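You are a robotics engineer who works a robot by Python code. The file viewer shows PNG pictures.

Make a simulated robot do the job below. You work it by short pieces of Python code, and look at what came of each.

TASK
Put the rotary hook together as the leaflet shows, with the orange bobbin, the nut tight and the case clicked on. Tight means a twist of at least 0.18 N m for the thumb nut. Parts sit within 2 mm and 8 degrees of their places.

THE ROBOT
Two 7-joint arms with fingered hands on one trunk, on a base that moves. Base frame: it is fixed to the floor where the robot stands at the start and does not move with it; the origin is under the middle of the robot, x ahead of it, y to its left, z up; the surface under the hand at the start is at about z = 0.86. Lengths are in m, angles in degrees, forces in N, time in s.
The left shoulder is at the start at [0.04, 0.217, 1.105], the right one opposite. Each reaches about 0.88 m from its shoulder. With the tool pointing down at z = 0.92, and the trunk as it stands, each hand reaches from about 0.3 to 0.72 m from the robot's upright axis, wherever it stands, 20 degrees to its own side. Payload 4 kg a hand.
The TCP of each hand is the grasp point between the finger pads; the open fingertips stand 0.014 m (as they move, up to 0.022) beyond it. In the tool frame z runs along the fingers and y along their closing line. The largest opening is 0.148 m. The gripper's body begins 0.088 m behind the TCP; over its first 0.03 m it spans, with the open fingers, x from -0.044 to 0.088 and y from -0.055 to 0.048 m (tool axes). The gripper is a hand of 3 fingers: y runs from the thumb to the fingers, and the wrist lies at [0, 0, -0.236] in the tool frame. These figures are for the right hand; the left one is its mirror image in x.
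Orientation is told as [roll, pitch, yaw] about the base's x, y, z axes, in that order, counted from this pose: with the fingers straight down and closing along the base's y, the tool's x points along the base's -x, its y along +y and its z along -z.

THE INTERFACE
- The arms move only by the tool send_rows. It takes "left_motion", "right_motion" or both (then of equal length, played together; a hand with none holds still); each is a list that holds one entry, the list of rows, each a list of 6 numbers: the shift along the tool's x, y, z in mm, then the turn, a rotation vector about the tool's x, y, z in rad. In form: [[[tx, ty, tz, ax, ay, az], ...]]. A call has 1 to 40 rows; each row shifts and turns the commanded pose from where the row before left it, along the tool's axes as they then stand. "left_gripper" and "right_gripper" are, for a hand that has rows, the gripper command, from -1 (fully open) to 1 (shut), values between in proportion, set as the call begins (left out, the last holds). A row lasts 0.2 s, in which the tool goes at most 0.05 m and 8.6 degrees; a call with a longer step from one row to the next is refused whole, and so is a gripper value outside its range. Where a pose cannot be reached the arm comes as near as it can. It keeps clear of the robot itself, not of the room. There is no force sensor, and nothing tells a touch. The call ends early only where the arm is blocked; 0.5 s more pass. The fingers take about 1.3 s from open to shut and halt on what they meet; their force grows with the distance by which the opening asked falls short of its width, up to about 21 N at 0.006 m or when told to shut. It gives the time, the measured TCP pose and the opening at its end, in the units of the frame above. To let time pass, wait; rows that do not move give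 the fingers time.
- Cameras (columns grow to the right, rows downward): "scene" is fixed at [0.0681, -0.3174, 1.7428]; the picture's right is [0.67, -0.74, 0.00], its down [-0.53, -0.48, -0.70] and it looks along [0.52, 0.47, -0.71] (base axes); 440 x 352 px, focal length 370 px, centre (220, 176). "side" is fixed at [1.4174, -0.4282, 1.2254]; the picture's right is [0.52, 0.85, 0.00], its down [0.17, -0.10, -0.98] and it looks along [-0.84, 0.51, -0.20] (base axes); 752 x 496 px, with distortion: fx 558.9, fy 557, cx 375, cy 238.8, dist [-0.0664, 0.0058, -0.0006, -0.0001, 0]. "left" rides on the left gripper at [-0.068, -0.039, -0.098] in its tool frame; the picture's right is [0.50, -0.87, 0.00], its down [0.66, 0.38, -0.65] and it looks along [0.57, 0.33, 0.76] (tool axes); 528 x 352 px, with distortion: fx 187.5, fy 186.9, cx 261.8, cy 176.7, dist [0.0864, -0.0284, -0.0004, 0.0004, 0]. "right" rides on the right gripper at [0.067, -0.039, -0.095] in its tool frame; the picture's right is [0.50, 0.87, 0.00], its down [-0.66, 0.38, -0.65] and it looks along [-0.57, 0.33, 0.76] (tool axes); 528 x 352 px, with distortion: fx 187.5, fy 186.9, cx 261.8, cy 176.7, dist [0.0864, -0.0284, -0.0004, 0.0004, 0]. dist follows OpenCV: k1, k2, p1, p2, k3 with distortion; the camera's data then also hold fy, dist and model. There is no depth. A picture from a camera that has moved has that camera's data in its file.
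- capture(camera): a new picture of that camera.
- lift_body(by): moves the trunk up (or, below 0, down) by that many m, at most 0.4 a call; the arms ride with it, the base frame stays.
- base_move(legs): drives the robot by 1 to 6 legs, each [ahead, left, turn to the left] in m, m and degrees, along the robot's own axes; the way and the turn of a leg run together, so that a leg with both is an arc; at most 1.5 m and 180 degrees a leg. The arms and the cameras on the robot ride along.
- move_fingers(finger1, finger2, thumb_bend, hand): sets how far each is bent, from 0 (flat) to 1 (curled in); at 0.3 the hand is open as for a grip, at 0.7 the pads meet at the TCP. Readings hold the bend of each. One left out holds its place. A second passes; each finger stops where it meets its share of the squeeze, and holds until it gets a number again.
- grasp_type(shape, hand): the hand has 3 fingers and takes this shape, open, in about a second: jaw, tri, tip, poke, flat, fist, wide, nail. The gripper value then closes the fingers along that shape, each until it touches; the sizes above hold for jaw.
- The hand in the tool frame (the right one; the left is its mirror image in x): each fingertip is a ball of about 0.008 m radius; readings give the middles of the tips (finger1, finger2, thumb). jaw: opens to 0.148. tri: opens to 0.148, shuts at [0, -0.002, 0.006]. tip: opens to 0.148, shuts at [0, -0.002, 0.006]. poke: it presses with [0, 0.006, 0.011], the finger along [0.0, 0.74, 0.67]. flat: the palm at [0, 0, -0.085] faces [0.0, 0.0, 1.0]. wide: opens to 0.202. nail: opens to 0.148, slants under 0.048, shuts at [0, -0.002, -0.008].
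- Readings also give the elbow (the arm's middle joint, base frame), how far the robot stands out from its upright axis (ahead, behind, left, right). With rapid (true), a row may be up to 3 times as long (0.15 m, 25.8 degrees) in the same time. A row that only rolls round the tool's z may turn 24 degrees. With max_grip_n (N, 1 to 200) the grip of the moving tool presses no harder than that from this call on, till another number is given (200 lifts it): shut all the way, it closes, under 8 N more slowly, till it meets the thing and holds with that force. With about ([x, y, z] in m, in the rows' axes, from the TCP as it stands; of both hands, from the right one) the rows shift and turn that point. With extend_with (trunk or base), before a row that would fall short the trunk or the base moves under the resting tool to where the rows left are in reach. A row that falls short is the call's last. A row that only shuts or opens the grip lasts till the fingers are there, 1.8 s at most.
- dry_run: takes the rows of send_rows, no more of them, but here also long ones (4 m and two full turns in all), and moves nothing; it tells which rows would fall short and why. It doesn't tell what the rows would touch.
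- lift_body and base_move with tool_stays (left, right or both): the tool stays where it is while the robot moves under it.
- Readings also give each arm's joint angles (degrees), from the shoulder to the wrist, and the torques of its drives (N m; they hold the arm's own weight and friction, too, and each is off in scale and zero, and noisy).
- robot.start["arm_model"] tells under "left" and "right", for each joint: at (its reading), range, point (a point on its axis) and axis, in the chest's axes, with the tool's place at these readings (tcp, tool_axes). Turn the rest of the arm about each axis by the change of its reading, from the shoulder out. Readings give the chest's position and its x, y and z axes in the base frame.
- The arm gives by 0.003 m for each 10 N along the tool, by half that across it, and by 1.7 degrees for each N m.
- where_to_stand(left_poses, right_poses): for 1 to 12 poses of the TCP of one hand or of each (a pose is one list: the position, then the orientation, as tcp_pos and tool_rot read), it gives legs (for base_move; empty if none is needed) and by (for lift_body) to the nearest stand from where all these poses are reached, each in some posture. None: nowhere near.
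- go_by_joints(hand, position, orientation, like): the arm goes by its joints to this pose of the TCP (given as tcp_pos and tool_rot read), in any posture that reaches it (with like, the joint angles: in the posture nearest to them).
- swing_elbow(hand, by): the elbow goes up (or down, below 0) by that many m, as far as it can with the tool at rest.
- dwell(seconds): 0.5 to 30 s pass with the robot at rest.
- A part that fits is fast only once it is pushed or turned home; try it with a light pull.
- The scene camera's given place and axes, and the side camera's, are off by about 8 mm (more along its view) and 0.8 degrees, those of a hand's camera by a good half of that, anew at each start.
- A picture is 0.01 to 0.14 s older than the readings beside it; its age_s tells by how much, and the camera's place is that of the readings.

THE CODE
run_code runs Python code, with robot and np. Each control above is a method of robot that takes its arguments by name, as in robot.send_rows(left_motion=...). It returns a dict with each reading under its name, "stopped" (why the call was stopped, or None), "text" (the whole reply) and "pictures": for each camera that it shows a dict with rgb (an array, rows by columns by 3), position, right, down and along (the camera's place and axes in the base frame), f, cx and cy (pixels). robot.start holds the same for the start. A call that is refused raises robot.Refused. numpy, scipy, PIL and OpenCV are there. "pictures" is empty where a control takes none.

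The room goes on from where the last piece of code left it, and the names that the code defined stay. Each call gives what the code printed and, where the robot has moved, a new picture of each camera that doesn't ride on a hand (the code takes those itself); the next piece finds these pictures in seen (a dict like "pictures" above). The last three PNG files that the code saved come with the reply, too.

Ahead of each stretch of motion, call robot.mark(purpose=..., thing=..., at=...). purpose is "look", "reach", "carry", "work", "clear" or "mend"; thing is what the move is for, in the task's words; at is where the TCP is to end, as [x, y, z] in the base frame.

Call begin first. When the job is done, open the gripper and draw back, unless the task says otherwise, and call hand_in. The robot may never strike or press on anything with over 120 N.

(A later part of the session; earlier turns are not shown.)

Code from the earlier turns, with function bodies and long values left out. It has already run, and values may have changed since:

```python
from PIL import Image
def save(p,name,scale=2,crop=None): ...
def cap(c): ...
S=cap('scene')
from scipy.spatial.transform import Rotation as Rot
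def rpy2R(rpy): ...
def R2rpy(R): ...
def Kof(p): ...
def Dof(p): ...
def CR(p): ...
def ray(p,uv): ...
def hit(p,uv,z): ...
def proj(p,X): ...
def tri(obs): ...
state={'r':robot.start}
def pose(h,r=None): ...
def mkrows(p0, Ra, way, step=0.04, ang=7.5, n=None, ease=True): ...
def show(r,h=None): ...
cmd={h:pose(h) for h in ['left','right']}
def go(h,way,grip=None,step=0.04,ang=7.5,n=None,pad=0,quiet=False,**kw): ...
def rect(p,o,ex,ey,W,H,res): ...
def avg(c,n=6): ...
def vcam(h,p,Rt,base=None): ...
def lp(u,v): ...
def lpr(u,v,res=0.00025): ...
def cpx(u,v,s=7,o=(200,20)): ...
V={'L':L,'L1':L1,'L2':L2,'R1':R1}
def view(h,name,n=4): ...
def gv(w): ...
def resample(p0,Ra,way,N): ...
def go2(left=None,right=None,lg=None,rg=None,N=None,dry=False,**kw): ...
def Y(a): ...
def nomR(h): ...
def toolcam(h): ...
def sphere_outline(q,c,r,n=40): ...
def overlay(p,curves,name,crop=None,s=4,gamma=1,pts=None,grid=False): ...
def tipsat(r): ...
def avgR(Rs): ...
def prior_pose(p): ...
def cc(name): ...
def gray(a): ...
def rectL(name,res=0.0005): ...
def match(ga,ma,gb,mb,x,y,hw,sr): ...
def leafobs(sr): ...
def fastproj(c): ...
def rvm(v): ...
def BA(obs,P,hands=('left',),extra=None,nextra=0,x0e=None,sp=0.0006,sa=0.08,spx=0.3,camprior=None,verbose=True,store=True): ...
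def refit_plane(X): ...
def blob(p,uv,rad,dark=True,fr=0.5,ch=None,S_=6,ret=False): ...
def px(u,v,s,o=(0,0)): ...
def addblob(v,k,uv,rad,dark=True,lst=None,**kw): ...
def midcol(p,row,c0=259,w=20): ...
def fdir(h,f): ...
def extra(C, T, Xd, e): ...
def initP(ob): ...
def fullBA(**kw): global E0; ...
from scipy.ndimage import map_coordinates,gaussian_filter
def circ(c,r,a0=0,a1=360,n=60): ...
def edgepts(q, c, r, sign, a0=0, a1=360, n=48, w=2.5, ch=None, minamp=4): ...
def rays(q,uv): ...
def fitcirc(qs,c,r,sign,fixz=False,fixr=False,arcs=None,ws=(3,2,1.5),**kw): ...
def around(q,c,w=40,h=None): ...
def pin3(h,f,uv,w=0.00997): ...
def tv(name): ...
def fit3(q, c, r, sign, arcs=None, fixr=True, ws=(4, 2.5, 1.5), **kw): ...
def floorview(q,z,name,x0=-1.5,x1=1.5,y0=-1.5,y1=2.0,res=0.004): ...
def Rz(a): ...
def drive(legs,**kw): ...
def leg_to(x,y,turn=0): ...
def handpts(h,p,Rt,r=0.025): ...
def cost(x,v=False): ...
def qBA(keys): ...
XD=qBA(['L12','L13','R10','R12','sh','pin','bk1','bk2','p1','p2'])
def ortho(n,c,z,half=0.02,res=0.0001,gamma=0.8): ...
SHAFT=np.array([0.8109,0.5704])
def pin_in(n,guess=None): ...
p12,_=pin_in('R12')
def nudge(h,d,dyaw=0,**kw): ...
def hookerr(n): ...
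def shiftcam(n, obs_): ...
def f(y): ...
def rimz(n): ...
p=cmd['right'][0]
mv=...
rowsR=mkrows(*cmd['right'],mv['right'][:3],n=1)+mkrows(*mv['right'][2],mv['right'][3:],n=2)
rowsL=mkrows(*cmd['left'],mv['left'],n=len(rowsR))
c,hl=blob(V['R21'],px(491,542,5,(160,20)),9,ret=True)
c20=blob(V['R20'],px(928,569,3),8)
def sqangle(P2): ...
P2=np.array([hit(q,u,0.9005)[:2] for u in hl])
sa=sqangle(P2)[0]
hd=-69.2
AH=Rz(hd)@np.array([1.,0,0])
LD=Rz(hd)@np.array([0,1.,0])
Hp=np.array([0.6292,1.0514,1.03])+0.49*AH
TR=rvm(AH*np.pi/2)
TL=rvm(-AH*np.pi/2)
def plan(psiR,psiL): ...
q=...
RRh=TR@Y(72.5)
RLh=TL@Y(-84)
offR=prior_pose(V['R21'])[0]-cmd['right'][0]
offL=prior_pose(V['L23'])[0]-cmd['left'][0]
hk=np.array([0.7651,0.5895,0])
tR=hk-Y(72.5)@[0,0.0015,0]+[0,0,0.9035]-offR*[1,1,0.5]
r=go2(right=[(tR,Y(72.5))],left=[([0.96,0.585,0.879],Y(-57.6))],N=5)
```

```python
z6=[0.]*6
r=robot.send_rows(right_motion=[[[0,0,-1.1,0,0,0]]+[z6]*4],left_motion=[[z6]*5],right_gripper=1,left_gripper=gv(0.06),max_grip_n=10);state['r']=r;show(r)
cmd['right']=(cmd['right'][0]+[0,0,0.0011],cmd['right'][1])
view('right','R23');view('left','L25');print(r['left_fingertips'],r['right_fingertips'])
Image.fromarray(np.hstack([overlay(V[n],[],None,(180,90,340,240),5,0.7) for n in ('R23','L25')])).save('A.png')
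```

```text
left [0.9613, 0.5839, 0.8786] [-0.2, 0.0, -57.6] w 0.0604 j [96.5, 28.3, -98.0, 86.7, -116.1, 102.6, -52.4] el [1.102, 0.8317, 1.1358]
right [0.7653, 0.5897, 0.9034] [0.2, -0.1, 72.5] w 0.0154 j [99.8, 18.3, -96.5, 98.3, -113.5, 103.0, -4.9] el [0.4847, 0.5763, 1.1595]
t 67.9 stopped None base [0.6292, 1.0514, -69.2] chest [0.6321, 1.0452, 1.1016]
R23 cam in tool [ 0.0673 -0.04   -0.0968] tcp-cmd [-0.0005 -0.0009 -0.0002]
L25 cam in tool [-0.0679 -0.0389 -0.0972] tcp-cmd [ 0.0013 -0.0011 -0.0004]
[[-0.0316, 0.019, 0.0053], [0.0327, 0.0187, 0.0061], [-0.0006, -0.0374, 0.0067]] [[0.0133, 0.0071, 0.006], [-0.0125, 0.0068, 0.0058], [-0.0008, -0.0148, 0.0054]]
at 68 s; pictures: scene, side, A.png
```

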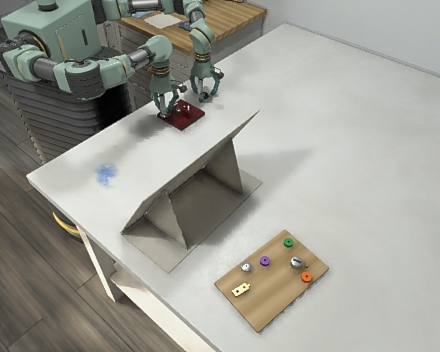

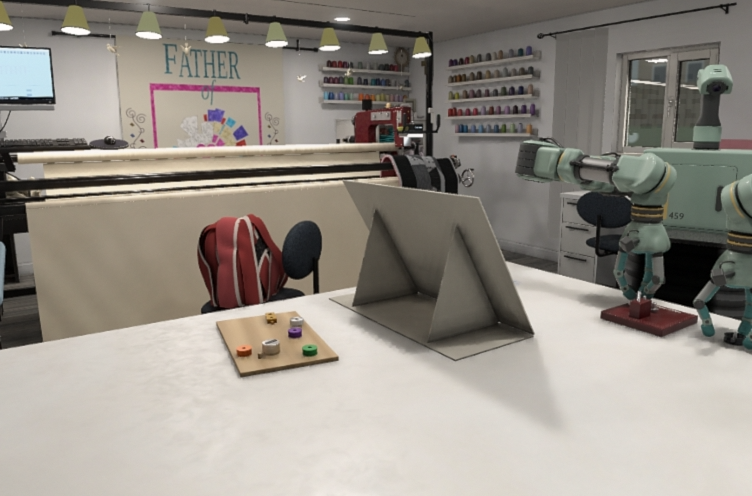

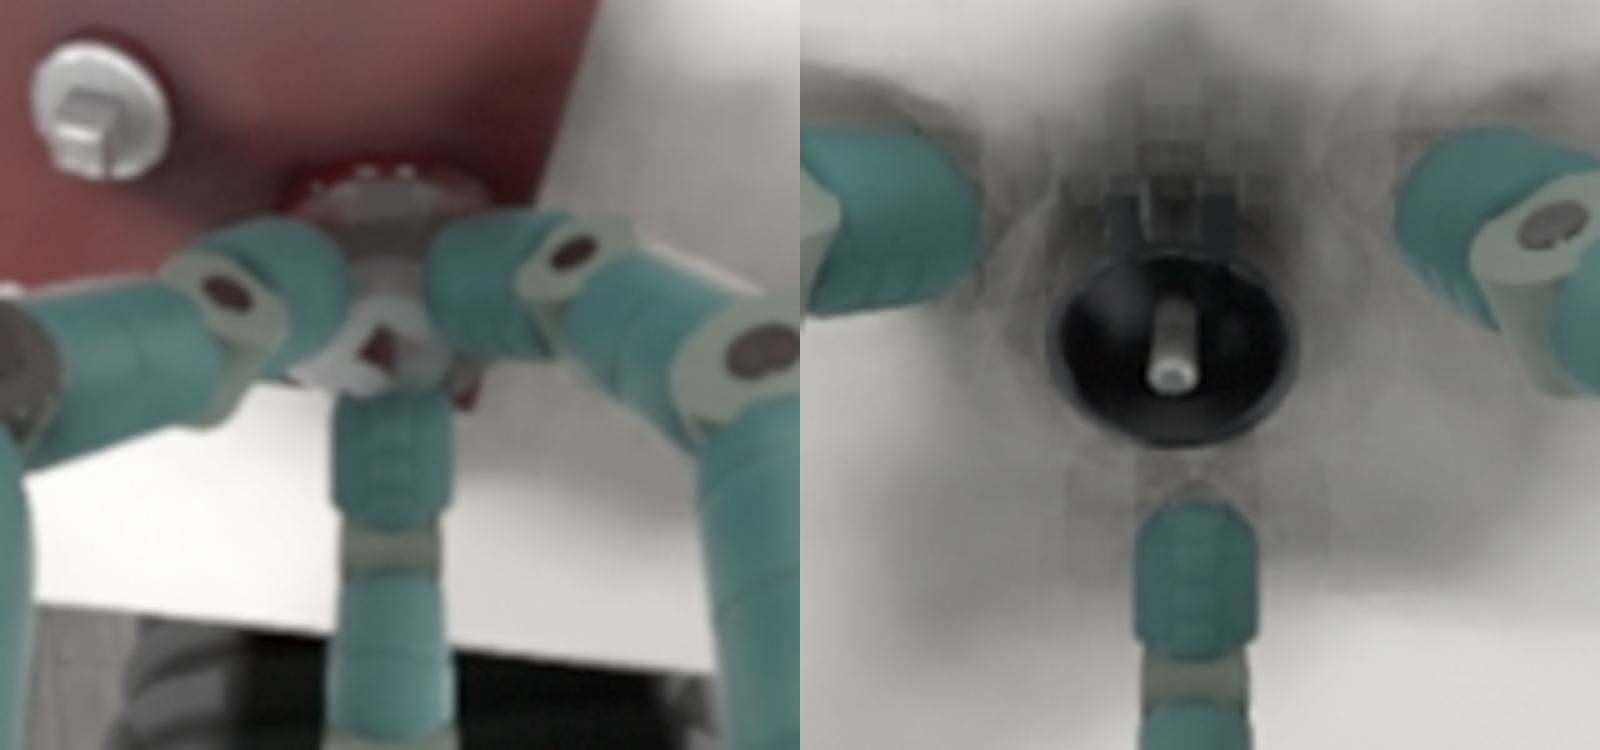

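```python
robot.mark(purpose='mend',thing='hook',at=list(map(float,Hp-LD*0.0255)))
pr_,pl_=cmd['right'][0],cmd['left'][0]
r=go2(right=[(pr_+[0,0,0.05],Y(72.5))],left=[(pl_+[0,0,0.06],Y(-57.6))],N=4)
view('right','R24');print(r['right_fingertips'])
ok=r['right_grip_width']>0.011
if ok:
    r=go2(right=[(Hp-LD*0.0255,RRh)],left=[(Hp+LD*0.06,RLh)],N=18)
    view('right','R25');view('left','L26');print(r['right_fingertips'])
    Image.fromarray(np.hstack([overlay(V[n],[],None,(180,90,340,240),5,0.7) for n in ('R24','R25')])).save('A.png')
    save(V['L26'],'L.png',5,(160,40,360,230));save(avg('side'),'D.png',6,(540,170,752,370))
```

```text
left [0.9614, 0.584, 0.9395] [-0.2, -0.1, -57.6] w 0.0604 j [103.1, 27.8, -97.9, 85.2, -113.0, 107.8, -56.2] el [1.0985, 0.8342, 1.1731]
right [0.7676, 0.5893, 0.9531] [0.2, -0.1, 72.5] w 0.0153 j [105.1, 18.0, -95.0, 96.3, -109.9, 106.9, -8.4] el [0.4852, 0.584, 1.1951]
t 69.2 stopped None base [0.6292, 1.0514, -69.2] chest [0.6324, 1.0452, 1.1028]
R24 cam in tool [ 0.0678 -0.0366 -0.0975] tcp-cmd [ 0.0018 -0.0013 -0.0005]
[[0.0133, 0.0071, 0.006], [-0.0125, 0.0068, 0.0058], [-0.0008, -0.0148, 0.0054]]
STOPPED time: 74.2
left_tcp_pos: [0.8656, 0.6133, 1.0279]
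left_tool_rot: [-86.9, -14.5, -69.2]
left_grip_width: 0.0607
left_shape: jaw
left_bend: [0.54, 0.54, 0.53]
left_fingertips: [[-0.0331, 0.0186, 0.0064], [0.0327, 0.0187, 0.0061], [-0.0006, -0.0374, 0.0067]]
left_joint angles: [54.7, 46.0, -47.4, 102.1, -57.8, 58.3, -92.6]
left_joint torques: [22.71, 5.58, 5.19, 2.81, 0.88, -0.25, -0.03]
left_elbow: [1.1572, 0.9635, 0.9629]
right_tcp_pos: [0.7792, 0.5832, 1.0272]
right_tool_rot: [-86.1, -38.3, 108.6]
right_grip_width: 0.0144
right_shape: jaw
right_bend: [0.66, 0.67, 0.66]
right_fingertips: [[0.013, 0.006, 0.0059], [-0.0128, 0.0068, 0.0055], [-0.0006, -0.0151, 0.0067]]
right_joint angles: [52.9, 39.3, -44.0, 103.1, -67.2, 58.4, -32.2]
right_joint torques: [14.5, 3.47, 4.63, 1.84, 0.55, -0.02, -0.05]
right_elbow: [0.3297, 0.6253, 0.9443]
left joints allow a turn about the tool's z of: [80.0, -340.0]
right joints allow a turn about the tool's z of: [290.0, -140.0]
trunk travel left (down, up): [-0.273, 0.233]
robot x, y, heading: [0.629, 1.0514, -69.2]
stands out: [0.598, 0.276, 0.545, 0.513]
chest position: [0.6319, 1.046, 1.1005]
chest axes: [[0.3553, -0.9347, -0.0045], [0.9348, 0.3553, -0.0002], [0.0017, -0.0041, 1.0]]
stopped in row 18 (left hand): the arm was blocked; the commanded pose is now the measured one
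left [0.8656, 0.6133, 1.0279] [-86.9, -14.5, -69.2] w 0.0607 j [54.7, 46.0, -47.4, 102.1, -57.8, 58.3, -92.6] el [1.1572, 0.9635, 0.9629]
right [0.7792, 0.5832, 1.0272] [-86.1, -38.3, 108.6] w 0.0144 j [52.9, 39.3, -44.0, 103.1, -67.2, 58.4, -32.2] el [0.3297, 0.6253, 0.9443]
t 74.2 stopped stopped in row 18 (left hand): the arm was blocked; the commanded pose is now the measured one base [0.629, 1.0514, -69.2] chest [0.6319, 1.046, 1.1005]
R25 cam in tool [ 0.067  -0.0392 -0.0965] tcp-cmd [0. 0. 0.]
L26 cam in tool [-0.067  -0.0403 -0.0984] tcp-cmd [0. 0. 0.]
[[0.013, 0.006, 0.0059], [-0.0128, 0.0068, 0.0055], [-0.0006, -0.0151, 0.0067]]
at 74 s; pictures: scene, side, A.png, L.png, D.png
```

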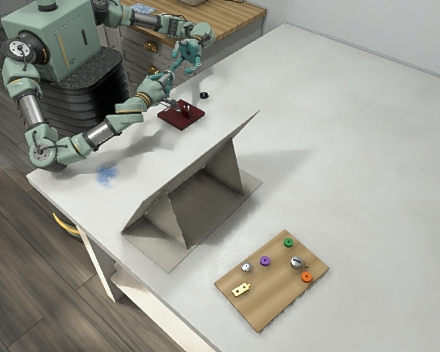

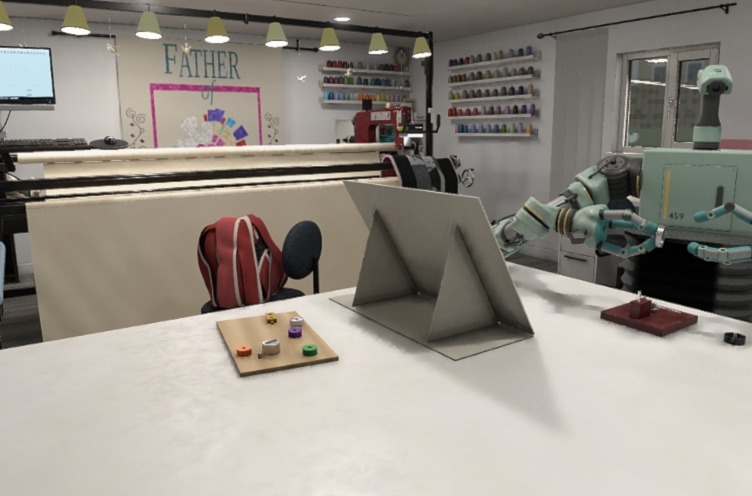

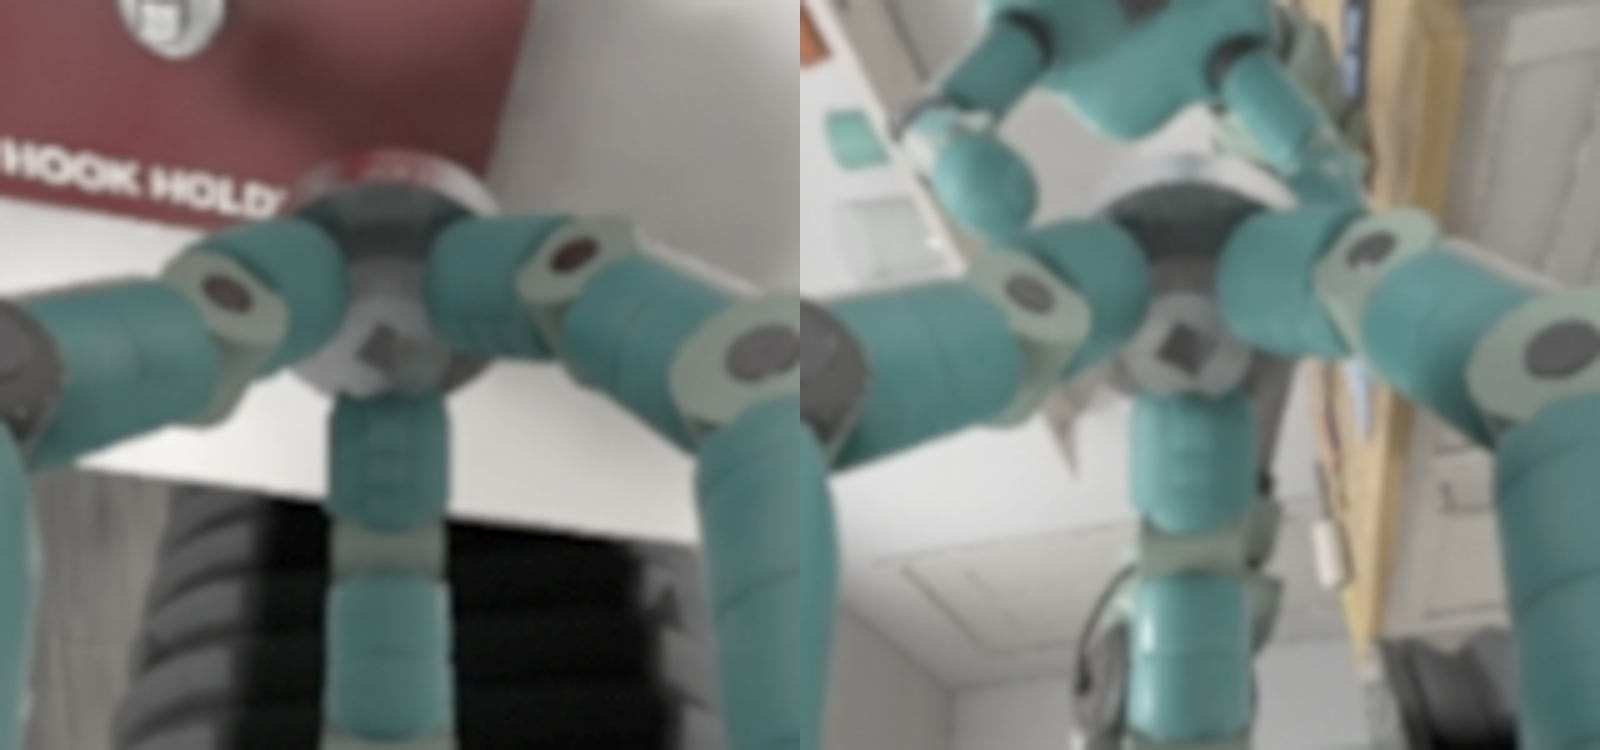

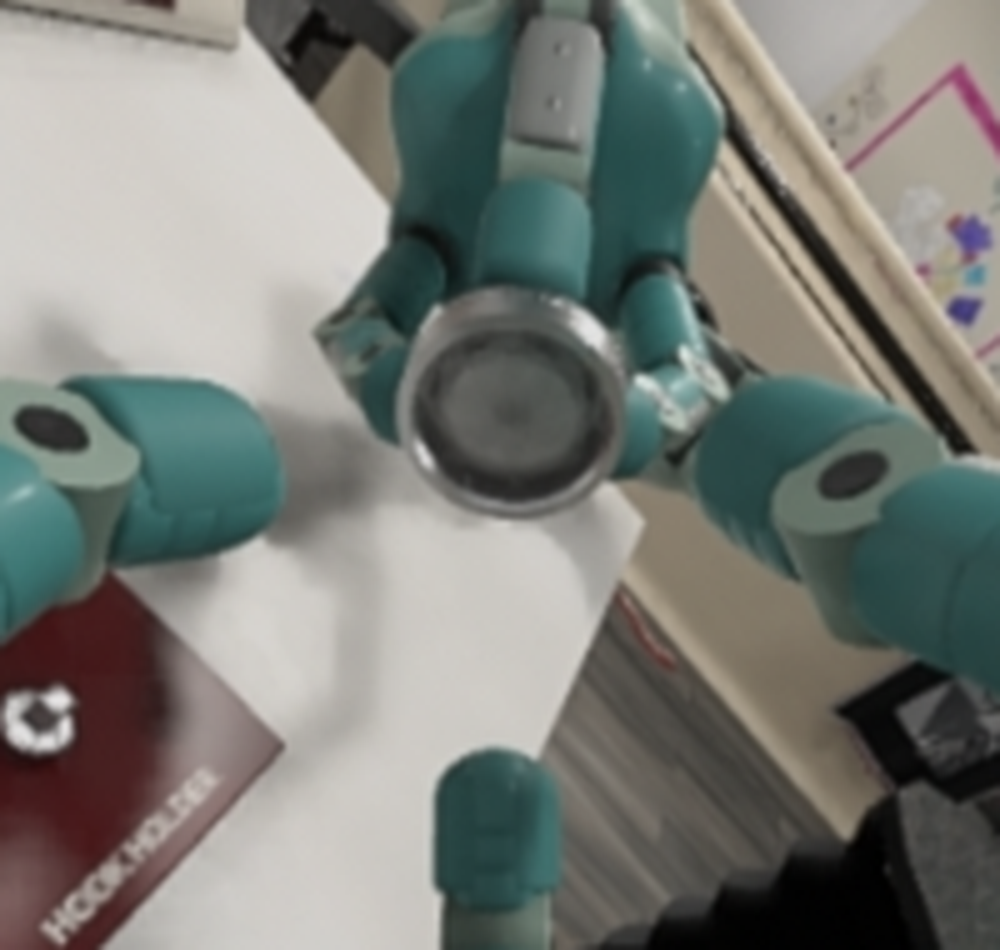

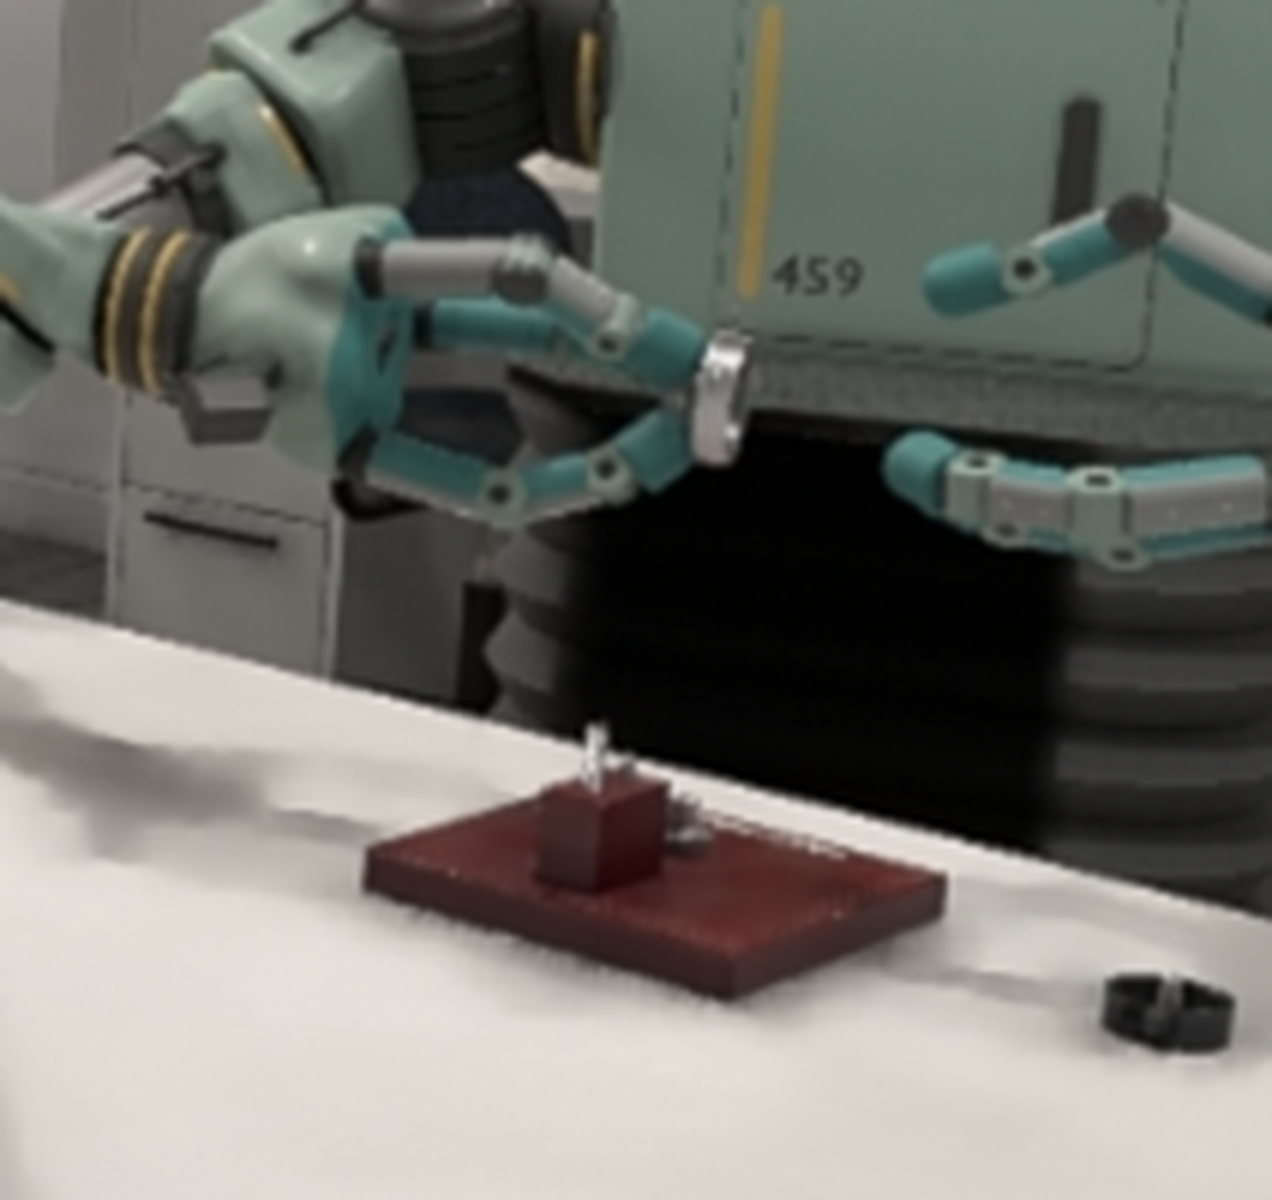

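```python
Sn=avg('scene')
Image.fromarray(np.hstack([overlay(p_,[proj(S,[1.1572,0.9635,0.9629]),proj(S,[1.1572,0.9635,0.89])],None,(110,0,240,80),6) for p_ in (S,Sn)])).save('A.png')
save(V['R25'],'R.png',3)
print(tri([(cc('R10'),px(1450,548,3)),(cc('L12'),px(560,648,3))]),tri([(cc('R10'),px(1466,575,3)),(cc('L12'),px(548,675,3))]))
print(tri([(cc('R9'),px(876,1103-704,2)),(cc('L12'),px(548,675,3))]))
print('blue plate',[hit(cc('R9'),px(u,v-704,2),0.9) for u,v in [(912,1140),(915,1162),(1035,1113),(1038,1137)]])
```

```text
(array([1.1469, 0.8583, 0.8671]), [array([0.2, 0.1]), array([ 0. , -0.1])]) (array([1.1453, 0.8519, 0.8905]), [array([2.2, 0.9]), array([ 0.5, -1.5])])
(array([1.1512, 0.8641, 0.8884]), [array([-1. , -0.6]), array([-0.7,  1.3])])
blue plate [array([1.2707, 0.9118, 0.9   ]), array([1.3487, 0.9211, 0.9   ]), array([1.2805, 1.0693, 0.9   ]), array([1.3608, 1.0895, 0.9   ])]
at 74 s; pictures: A.png, R.png
```

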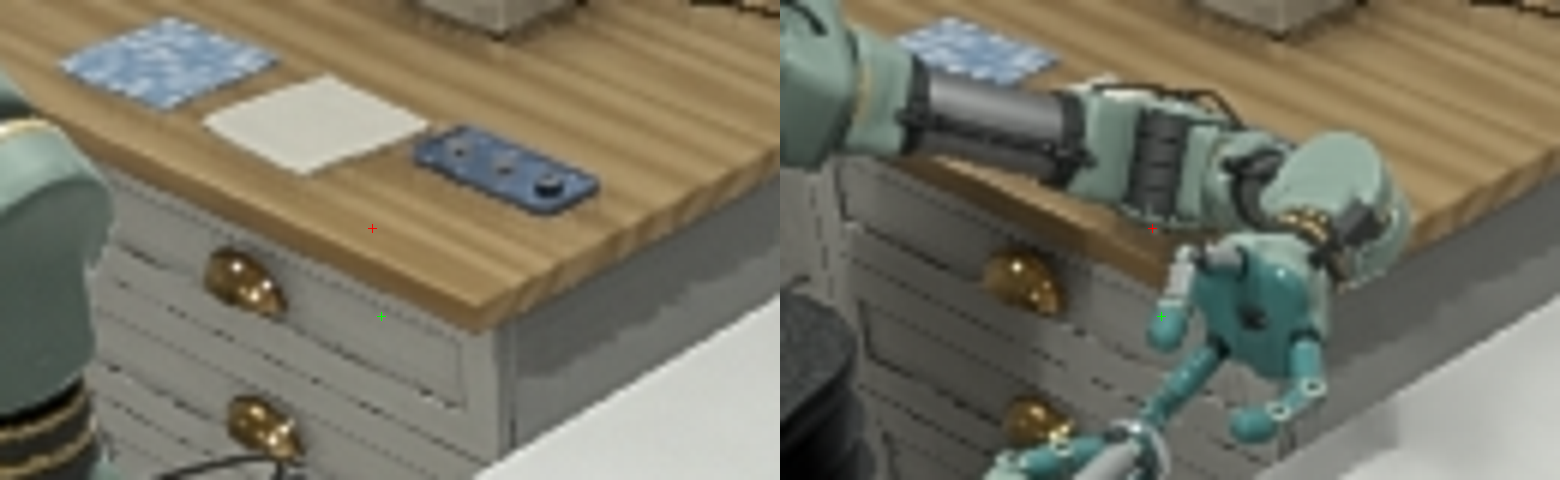

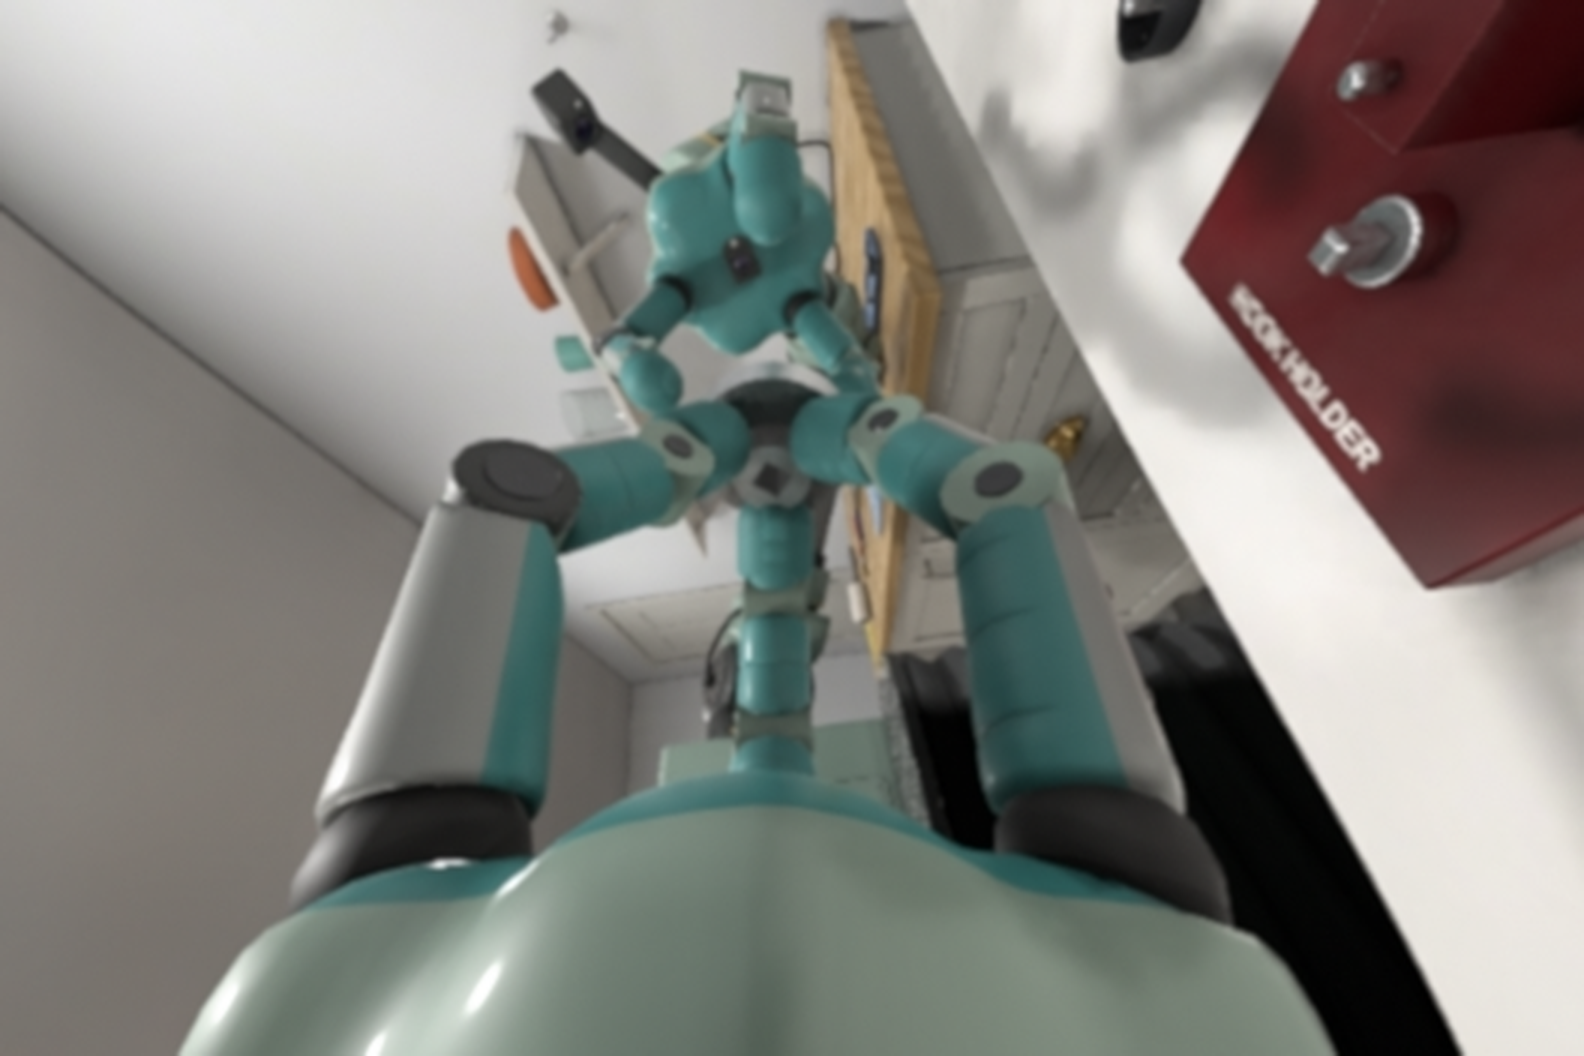

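```python
r=robot.lift_body(by=0.07);state['r']=r;show(r)
for h in cmd:cmd[h]=pose(h)
view('right','R26');view('left','L27')
def rel():
    pl_,Rl_=prior_pose(V[lastL]);pr_,Rr_=prior_pose(V[lastR]);return Rl_.T@(pr_-pl_),Rl_.T@Rr_
lastL,lastR='L27','R26';t_,Rrel=rel()
rimL=t_+Rrel@[0,0,0.0255];axL=-Rrel@[0,0,1.];print(rimL*1e3,axL)
o=fit3(tv('L27'),rimL,0.0215,0,ch=[0,0,1]);print(o[:3])
c,hl=blob(V['R26'],px(1182-800,348,5,(180,90)),8,ret=True);P2=np.array([hit(tv('R26'),u,0.0025)[:2] for u in hl]);print(P2.mean(0)*1e3,sqangle(P2))
Image.fromarray(np.hstack([overlay(V['L27'],[o[3]],None,(220,80,310,160),8,0.8),overlay(V['R26'],[hl],None,(215,115,305,195),8,0.8)])).save('A.png')
```

```text
left [0.8666, 0.6119, 1.0974] [-86.9, -14.5, -69.2] w 0.0607 j [54.7, 46.0, -47.4, 102.0, -57.8, 58.4, -92.6] el [1.16, 0.962, 1.0324]
right [0.7809, 0.5834, 1.0952] [-86.0, -38.6, 108.6] w 0.0148 j [52.8, 39.3, -43.9, 103.1, -67.3, 58.5, -32.1] el [0.3276, 0.6277, 1.0129]
t 75.7 stopped None base [0.6292, 1.0514, -69.2] chest [0.6319, 1.0449, 1.1699]
R26 cam in tool [ 0.0664 -0.0404 -0.098 ] tcp-cmd [0. 0. 0.]
L27 cam in tool [-0.0665 -0.0393 -0.0996] tcp-cmd [0. 0. 0.]
[ 3.6436 -1.6222 66.9251] [-0.017  -0.105   0.9943]
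(array([ 3.178 , -1.7818, 72.44  ]), array([-11.0751,  -4.7808]), np.float64(0.35012388001992273))
[ 0.1823 -0.9456] (np.float64(0.5), np.float64(0.007610218803991478), np.float64(0.006992337499625674))
at 76 s; pictures: scene, side, A.png
```

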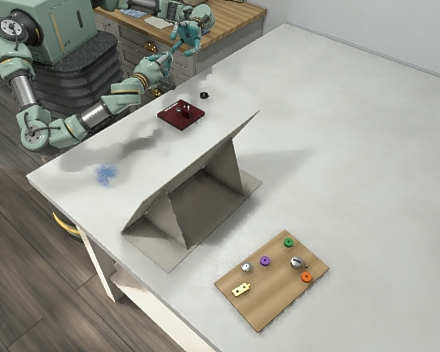

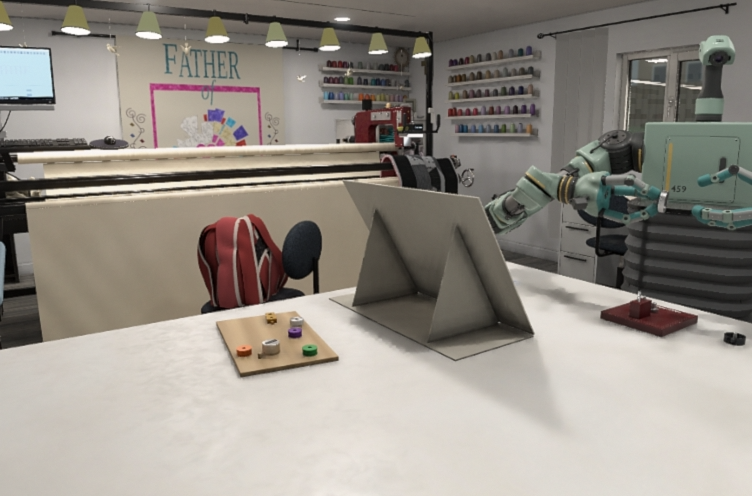

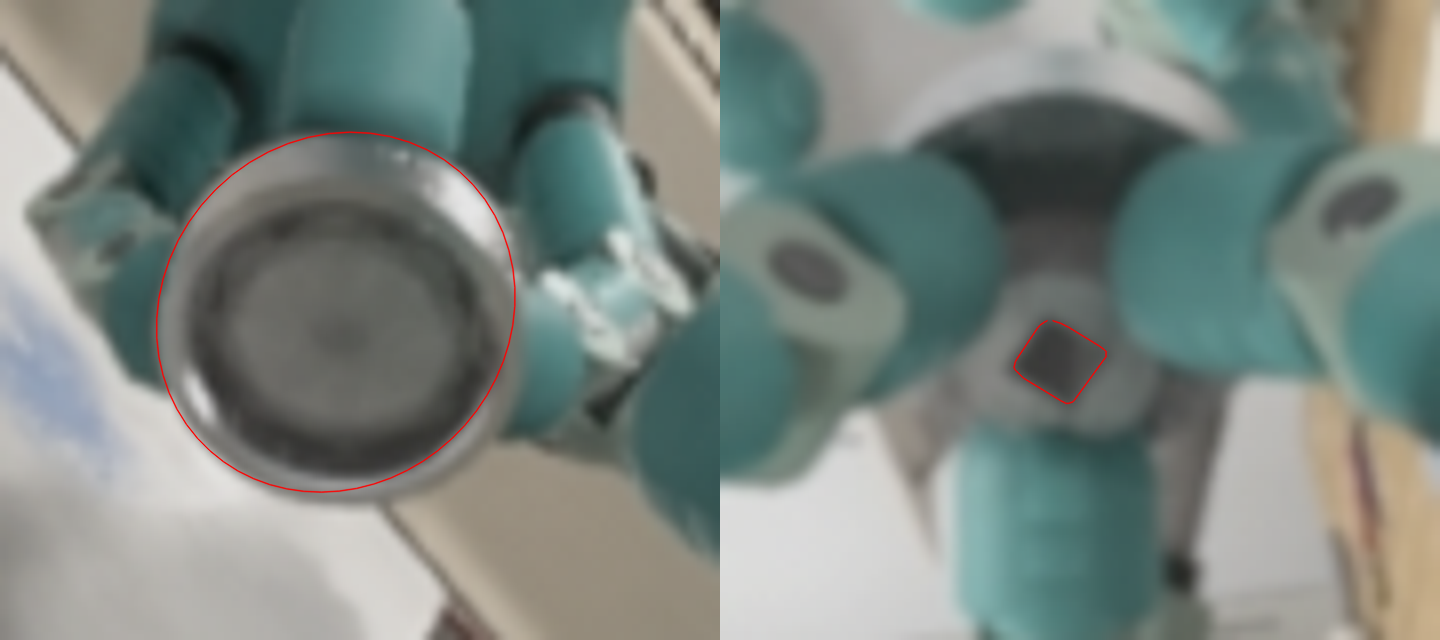

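```python
def sqfit(q,c0,z,a0,side=0.0076):
    g=np.asarray(q['rgb']).astype(float).mean(2)
    def score(x):
        s=np.linspace(-.33,.33,9)*side;tot=0
        for k in range(4):
            M=Rz(x[2]+90*k);n=M[:,0];t=M[:,1];Pc=np.r_[x[:2]*1e-3,z]+n*x[3]*1e-3/2+np.outer(s,t)
            for sg in (1,-1):
                uv=proj(q,Pc+sg*n*0.0006);tot+=sg*map_coordinates(g,[uv[:,1],uv[:,0]],order=3).mean()
        return -tot
    from scipy.optimize import minimize
    return minimize(score,np.r_[np.array(c0)*1e3,a0,side*1e3],method='Nelder-Mead',options=dict(initial_simplex=np.r_[np.array(c0)*1e3,a0,side*1e3]+np.vstack([np.zeros(4),np.diag([.5,.5,4,.4])]))).x
A_=[]
for n in ('R22','R23','R24','R25','R26'):
    x=sqfit(tv(n),[0.0002,-0.0009] if n!='R22' else [0.001,0],0.0025 if n!='R22' else 0.001,2);print(n,x.round(2));A_.append(x[2])
sockR=float(np.median(A_[2:]))
pr_,Rr_=prior_pose(V['R26']);pl_,Rl_=prior_pose(V['L27'])
sdir=Rr_@Rz(sockR)@[1,0,0];zl=-Rr_[:,2]
cands=[]
for k in range(4):
    e=rvm(zl*k*np.pi/2)@sdir;M=np.c_[e,np.cross(zl,e),zl]@Rz(-30);cands.append((Rot.from_matrix(Rl_.T@M).magnitude(),M))
ang_,RLg=min(cands,key=lambda c:c[0]);print(np.degrees(ang_))
rim=pr_+Rr_@[0.0002,-0.0005,0.0255]
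dR=cmd['left'][1]@Rl_.T;dp=cmd['left'][0]-pl_
r=go('left',[(rim-zl*0.022-RLg@[0,0.002,0]+dp,dR@RLg)],step=0.012,ang=2.5)
view('right','R27');view('left','L28');lastL,lastR='L28','R27';t_,Rrel=rel()
rimL=t_+Rrel@[0,0,0.0255];axL=-Rrel@[0,0,1.];print(rimL*1e3,axL)
overlay(V['L28'],[proj(tv('L28'),circ(rimL,0.0215))],'A.png',(180,70,340,230),6,0.8)
```

```text
R22 [1.54 0.31 5.7  7.06]
R23 [-0.05 -0.8   3.33  6.69]
R24 [-0.04 -0.74  5.01  7.25]
R25 [ 0.14 -0.77  1.03  7.32]
R26 [-0.18 -0.67  3.6   7.35]
6.896580623122639
left [0.8232, 0.5996, 1.0956] [-93.2, -17.8, -67.9] w 0.0607 j [50.9, 39.4, -46.1, 102.9, -57.5, 52.6, -95.5] el [1.1356, 0.9374, 1.0002]
t 77.0 stopped None base [0.6292, 1.0514, -69.2] chest [0.6314, 1.0447, 1.1698]
R27 cam in tool [ 0.0663 -0.0402 -0.0945] tcp-cmd [-0.0021 -0.001   0.0004]
L28 cam in tool [-0.0667 -0.0397 -0.0981] tcp-cmd [-0.0003  0.0006  0.    ]
[-0.2917  2.4955 21.7357] [0.0026 0.0006 1.    ]
at 77 s; pictures: scene, side, A.png
```

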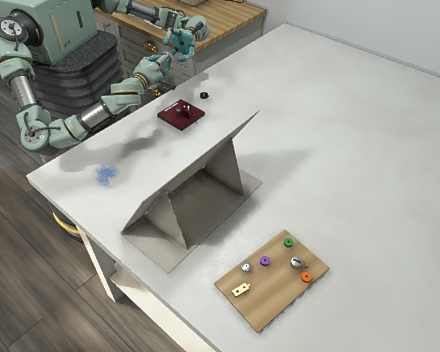

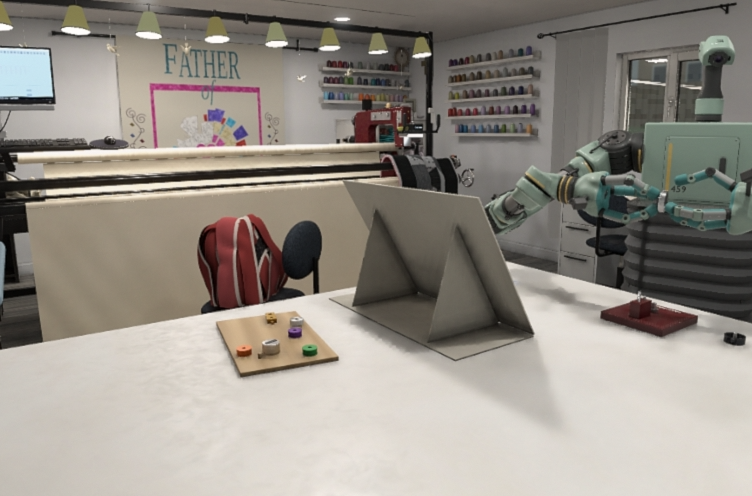

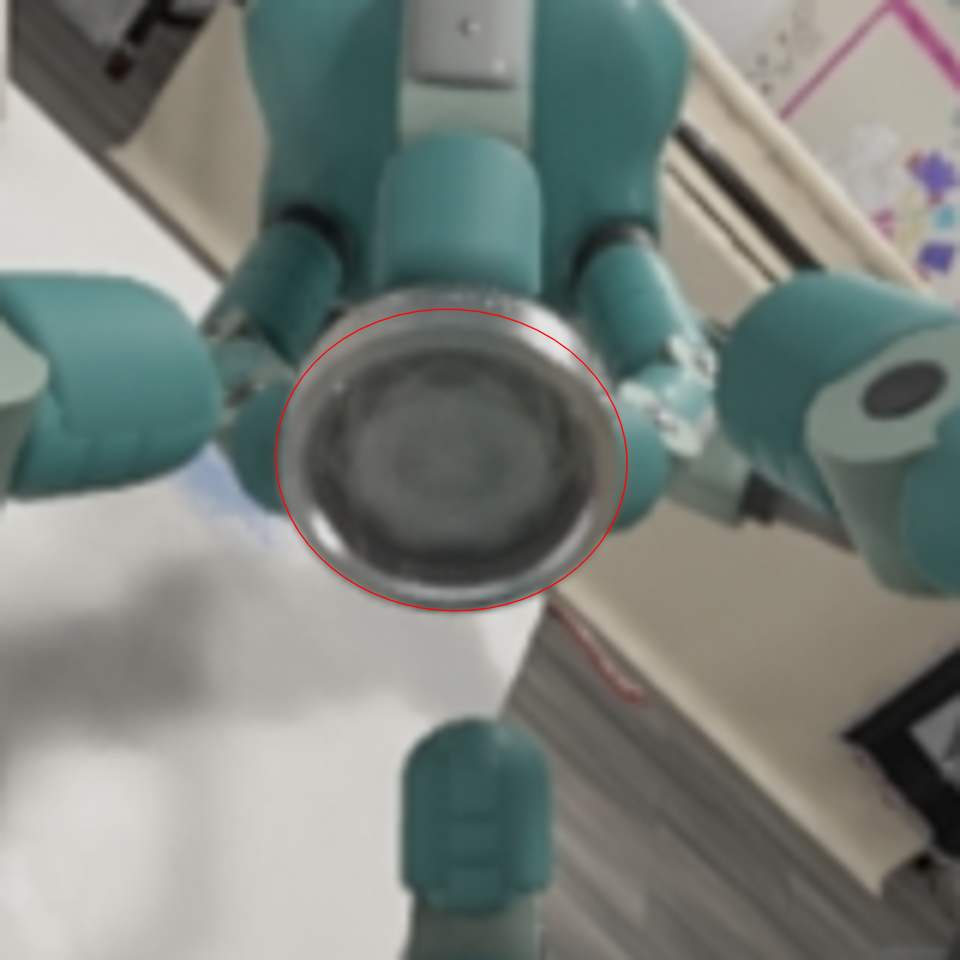

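```python
ims=[]
for n,c0 in [('L28',rimL),('R10',np.array([-0.001,0.0025,-0.001])),('R12',np.array([-0.001,0.0025,-0.001]))]:
    o=fit3(tv(n),c0,0.0178,-1,ws=(3,2,1.5));print(n,o[:3]);ims.append(overlay(V[n],[o[3]],None,around(tv(n),c0,36),7,0.8))
Image.fromarray(np.hstack(ims)).save('A.png')
ims=[]
for n in ('R22','R23','R24','R27'):
    q=tv(n);c=np.array([0.0015,0.0003,0]) if n=='R22' else np.array([0,-0.0007,0]);dz=-0.0013 if n=='R22' else 0
    ims.append(overlay(q,[proj(q,circ(c+[0,0,z+dz],r_)) for z,r_ in [(0.0025,0.0095),(0.0145,0.0215),(0.0255,0.0215)]],None,(222,112,296,182),6,0.8))
Image.fromarray(np.hstack(ims)).save('B.png');save(avg('side'),'D.png',10,(630,170,720,235))
```

```text
L28 (array([-1.285 ,  1.9307, 22.0696]), array([-3.6678,  4.2717]), np.float64(0.19821331819155702))
R10 (array([-0.9631,  2.3186,  0.3767]), array([-0.5667,  0.8144]), np.float64(0.13009251073214526))
R12 (array([-0.6853,  2.1179, -0.3619]), array([-1.8382,  3.0657]), np.float64(0.1665797266051411))
at 77 s; pictures: A.png, B.png, D.png
```

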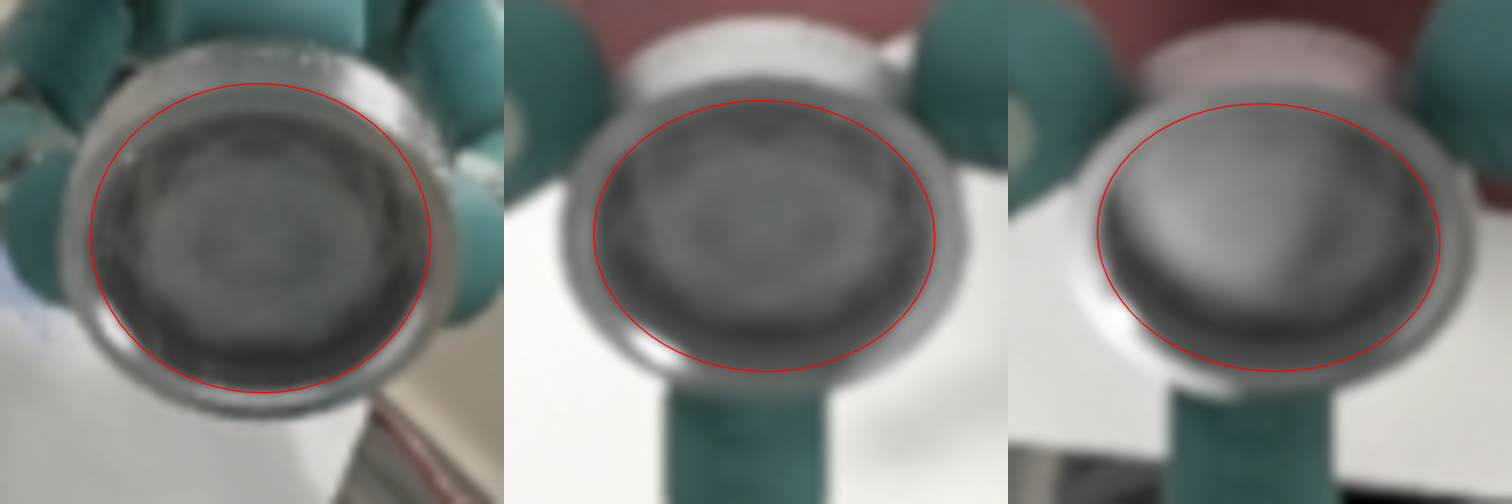

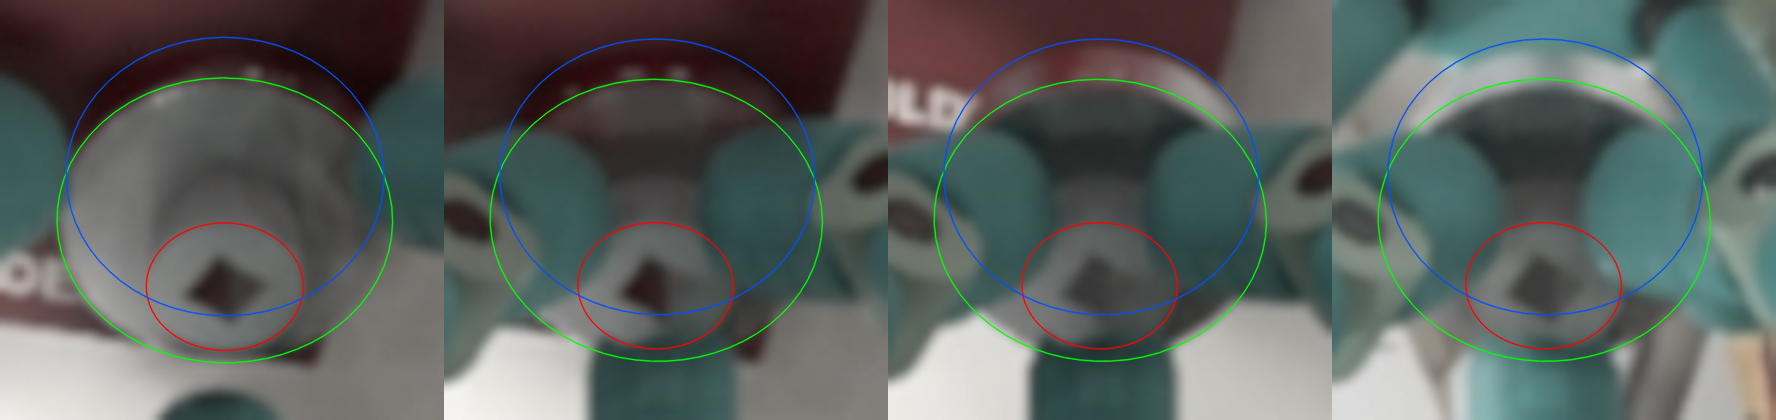

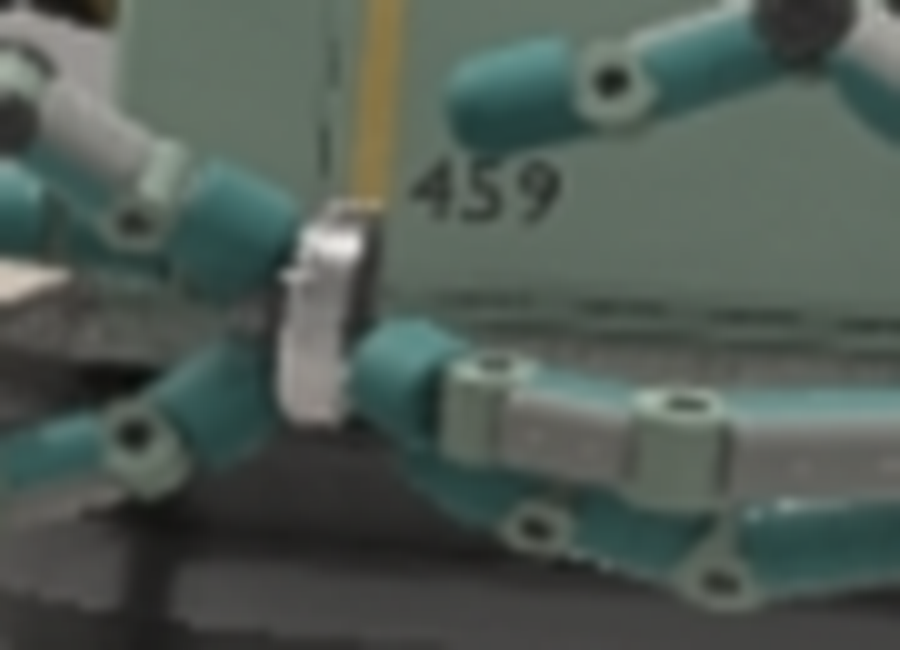

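```python
def tgo(h,d,dz=0,**kw):
    return go(h,[(cmd[h][0]+cmd[h][1]@np.array(d,float),cmd[h][1]@Rz(dz))],**kw)
r=tgo('left',[0,0.0005,0.0205],step=0.006)
view('right','R28');view('left','L29');lastL,lastR='L29','R28';t_,Rrel=rel()
rimL=t_+Rrel@[0,0,0.0255];print(rimL*1e3)
if abs(rimL[2]-0.0012)<0.002:
    r=tgo('left',[0,0,0],grip=1,max_grip_n=10);print(r['left_fingertips'],r['right_fingertips'])
    view('right','R29');view('left','L30')
    Image.fromarray(np.hstack([overlay(V[n],[proj(tv(n),circ(rimL,0.0215))],None,(190,100,330,230),5,0.8) for n in ('L29','L30')])).save('A.png')
    Image.fromarray(np.hstack([overlay(V[n],[],None,(190,80,330,210),5,0.8) for n in ('R28','R29')])).save('B.png')
save(avg('side'),'D.png',10,(630,170,720,235))
```

```text
left [0.8035, 0.5927, 1.0964] [-93.2, -17.7, -67.9] w 0.0607 j [51.9, 37.3, -47.7, 103.2, -59.0, 49.9, -93.0] el [1.126, 0.926, 1.0006]
t 78.1 stopped None base [0.6292, 1.0514, -69.2] chest [0.6314, 1.0447, 1.1698]
R28 cam in tool [ 0.0667 -0.0402 -0.0942] tcp-cmd [-0.0021 -0.001   0.0005]
L29 cam in tool [-0.0679 -0.0396 -0.0987] tcp-cmd [-0.001   0.0012  0.0002]
[-0.6128  2.245   1.2305]
left [0.8038, 0.5928, 1.0964] [-93.2, -17.7, -67.9] w 0.039 j [51.9, 37.3, -47.7, 103.2, -59.0, 49.9, -93.0] el [1.126, 0.926, 1.0006]
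t 79.9 stopped None base [0.6292, 1.0514, -69.2] chest [0.6315, 1.0448, 1.1698]
[[-0.0245, 0.0131, 0.0053], [0.0239, 0.0129, 0.0061], [-0.0004, -0.0244, 0.0048]] [[0.0129, 0.0068, 0.0063], [-0.0125, 0.0065, 0.006], [-0.0001, -0.0152, 0.0054]]
R29 cam in tool [ 0.0666 -0.0402 -0.0942] tcp-cmd [-0.002  -0.0009  0.0006]
L30 cam in tool [-0.0679 -0.0396 -0.0987] tcp-cmd [-0.0007  0.0013  0.0002]
at 80 s; pictures: scene, side, A.png, B.png, D.png
```

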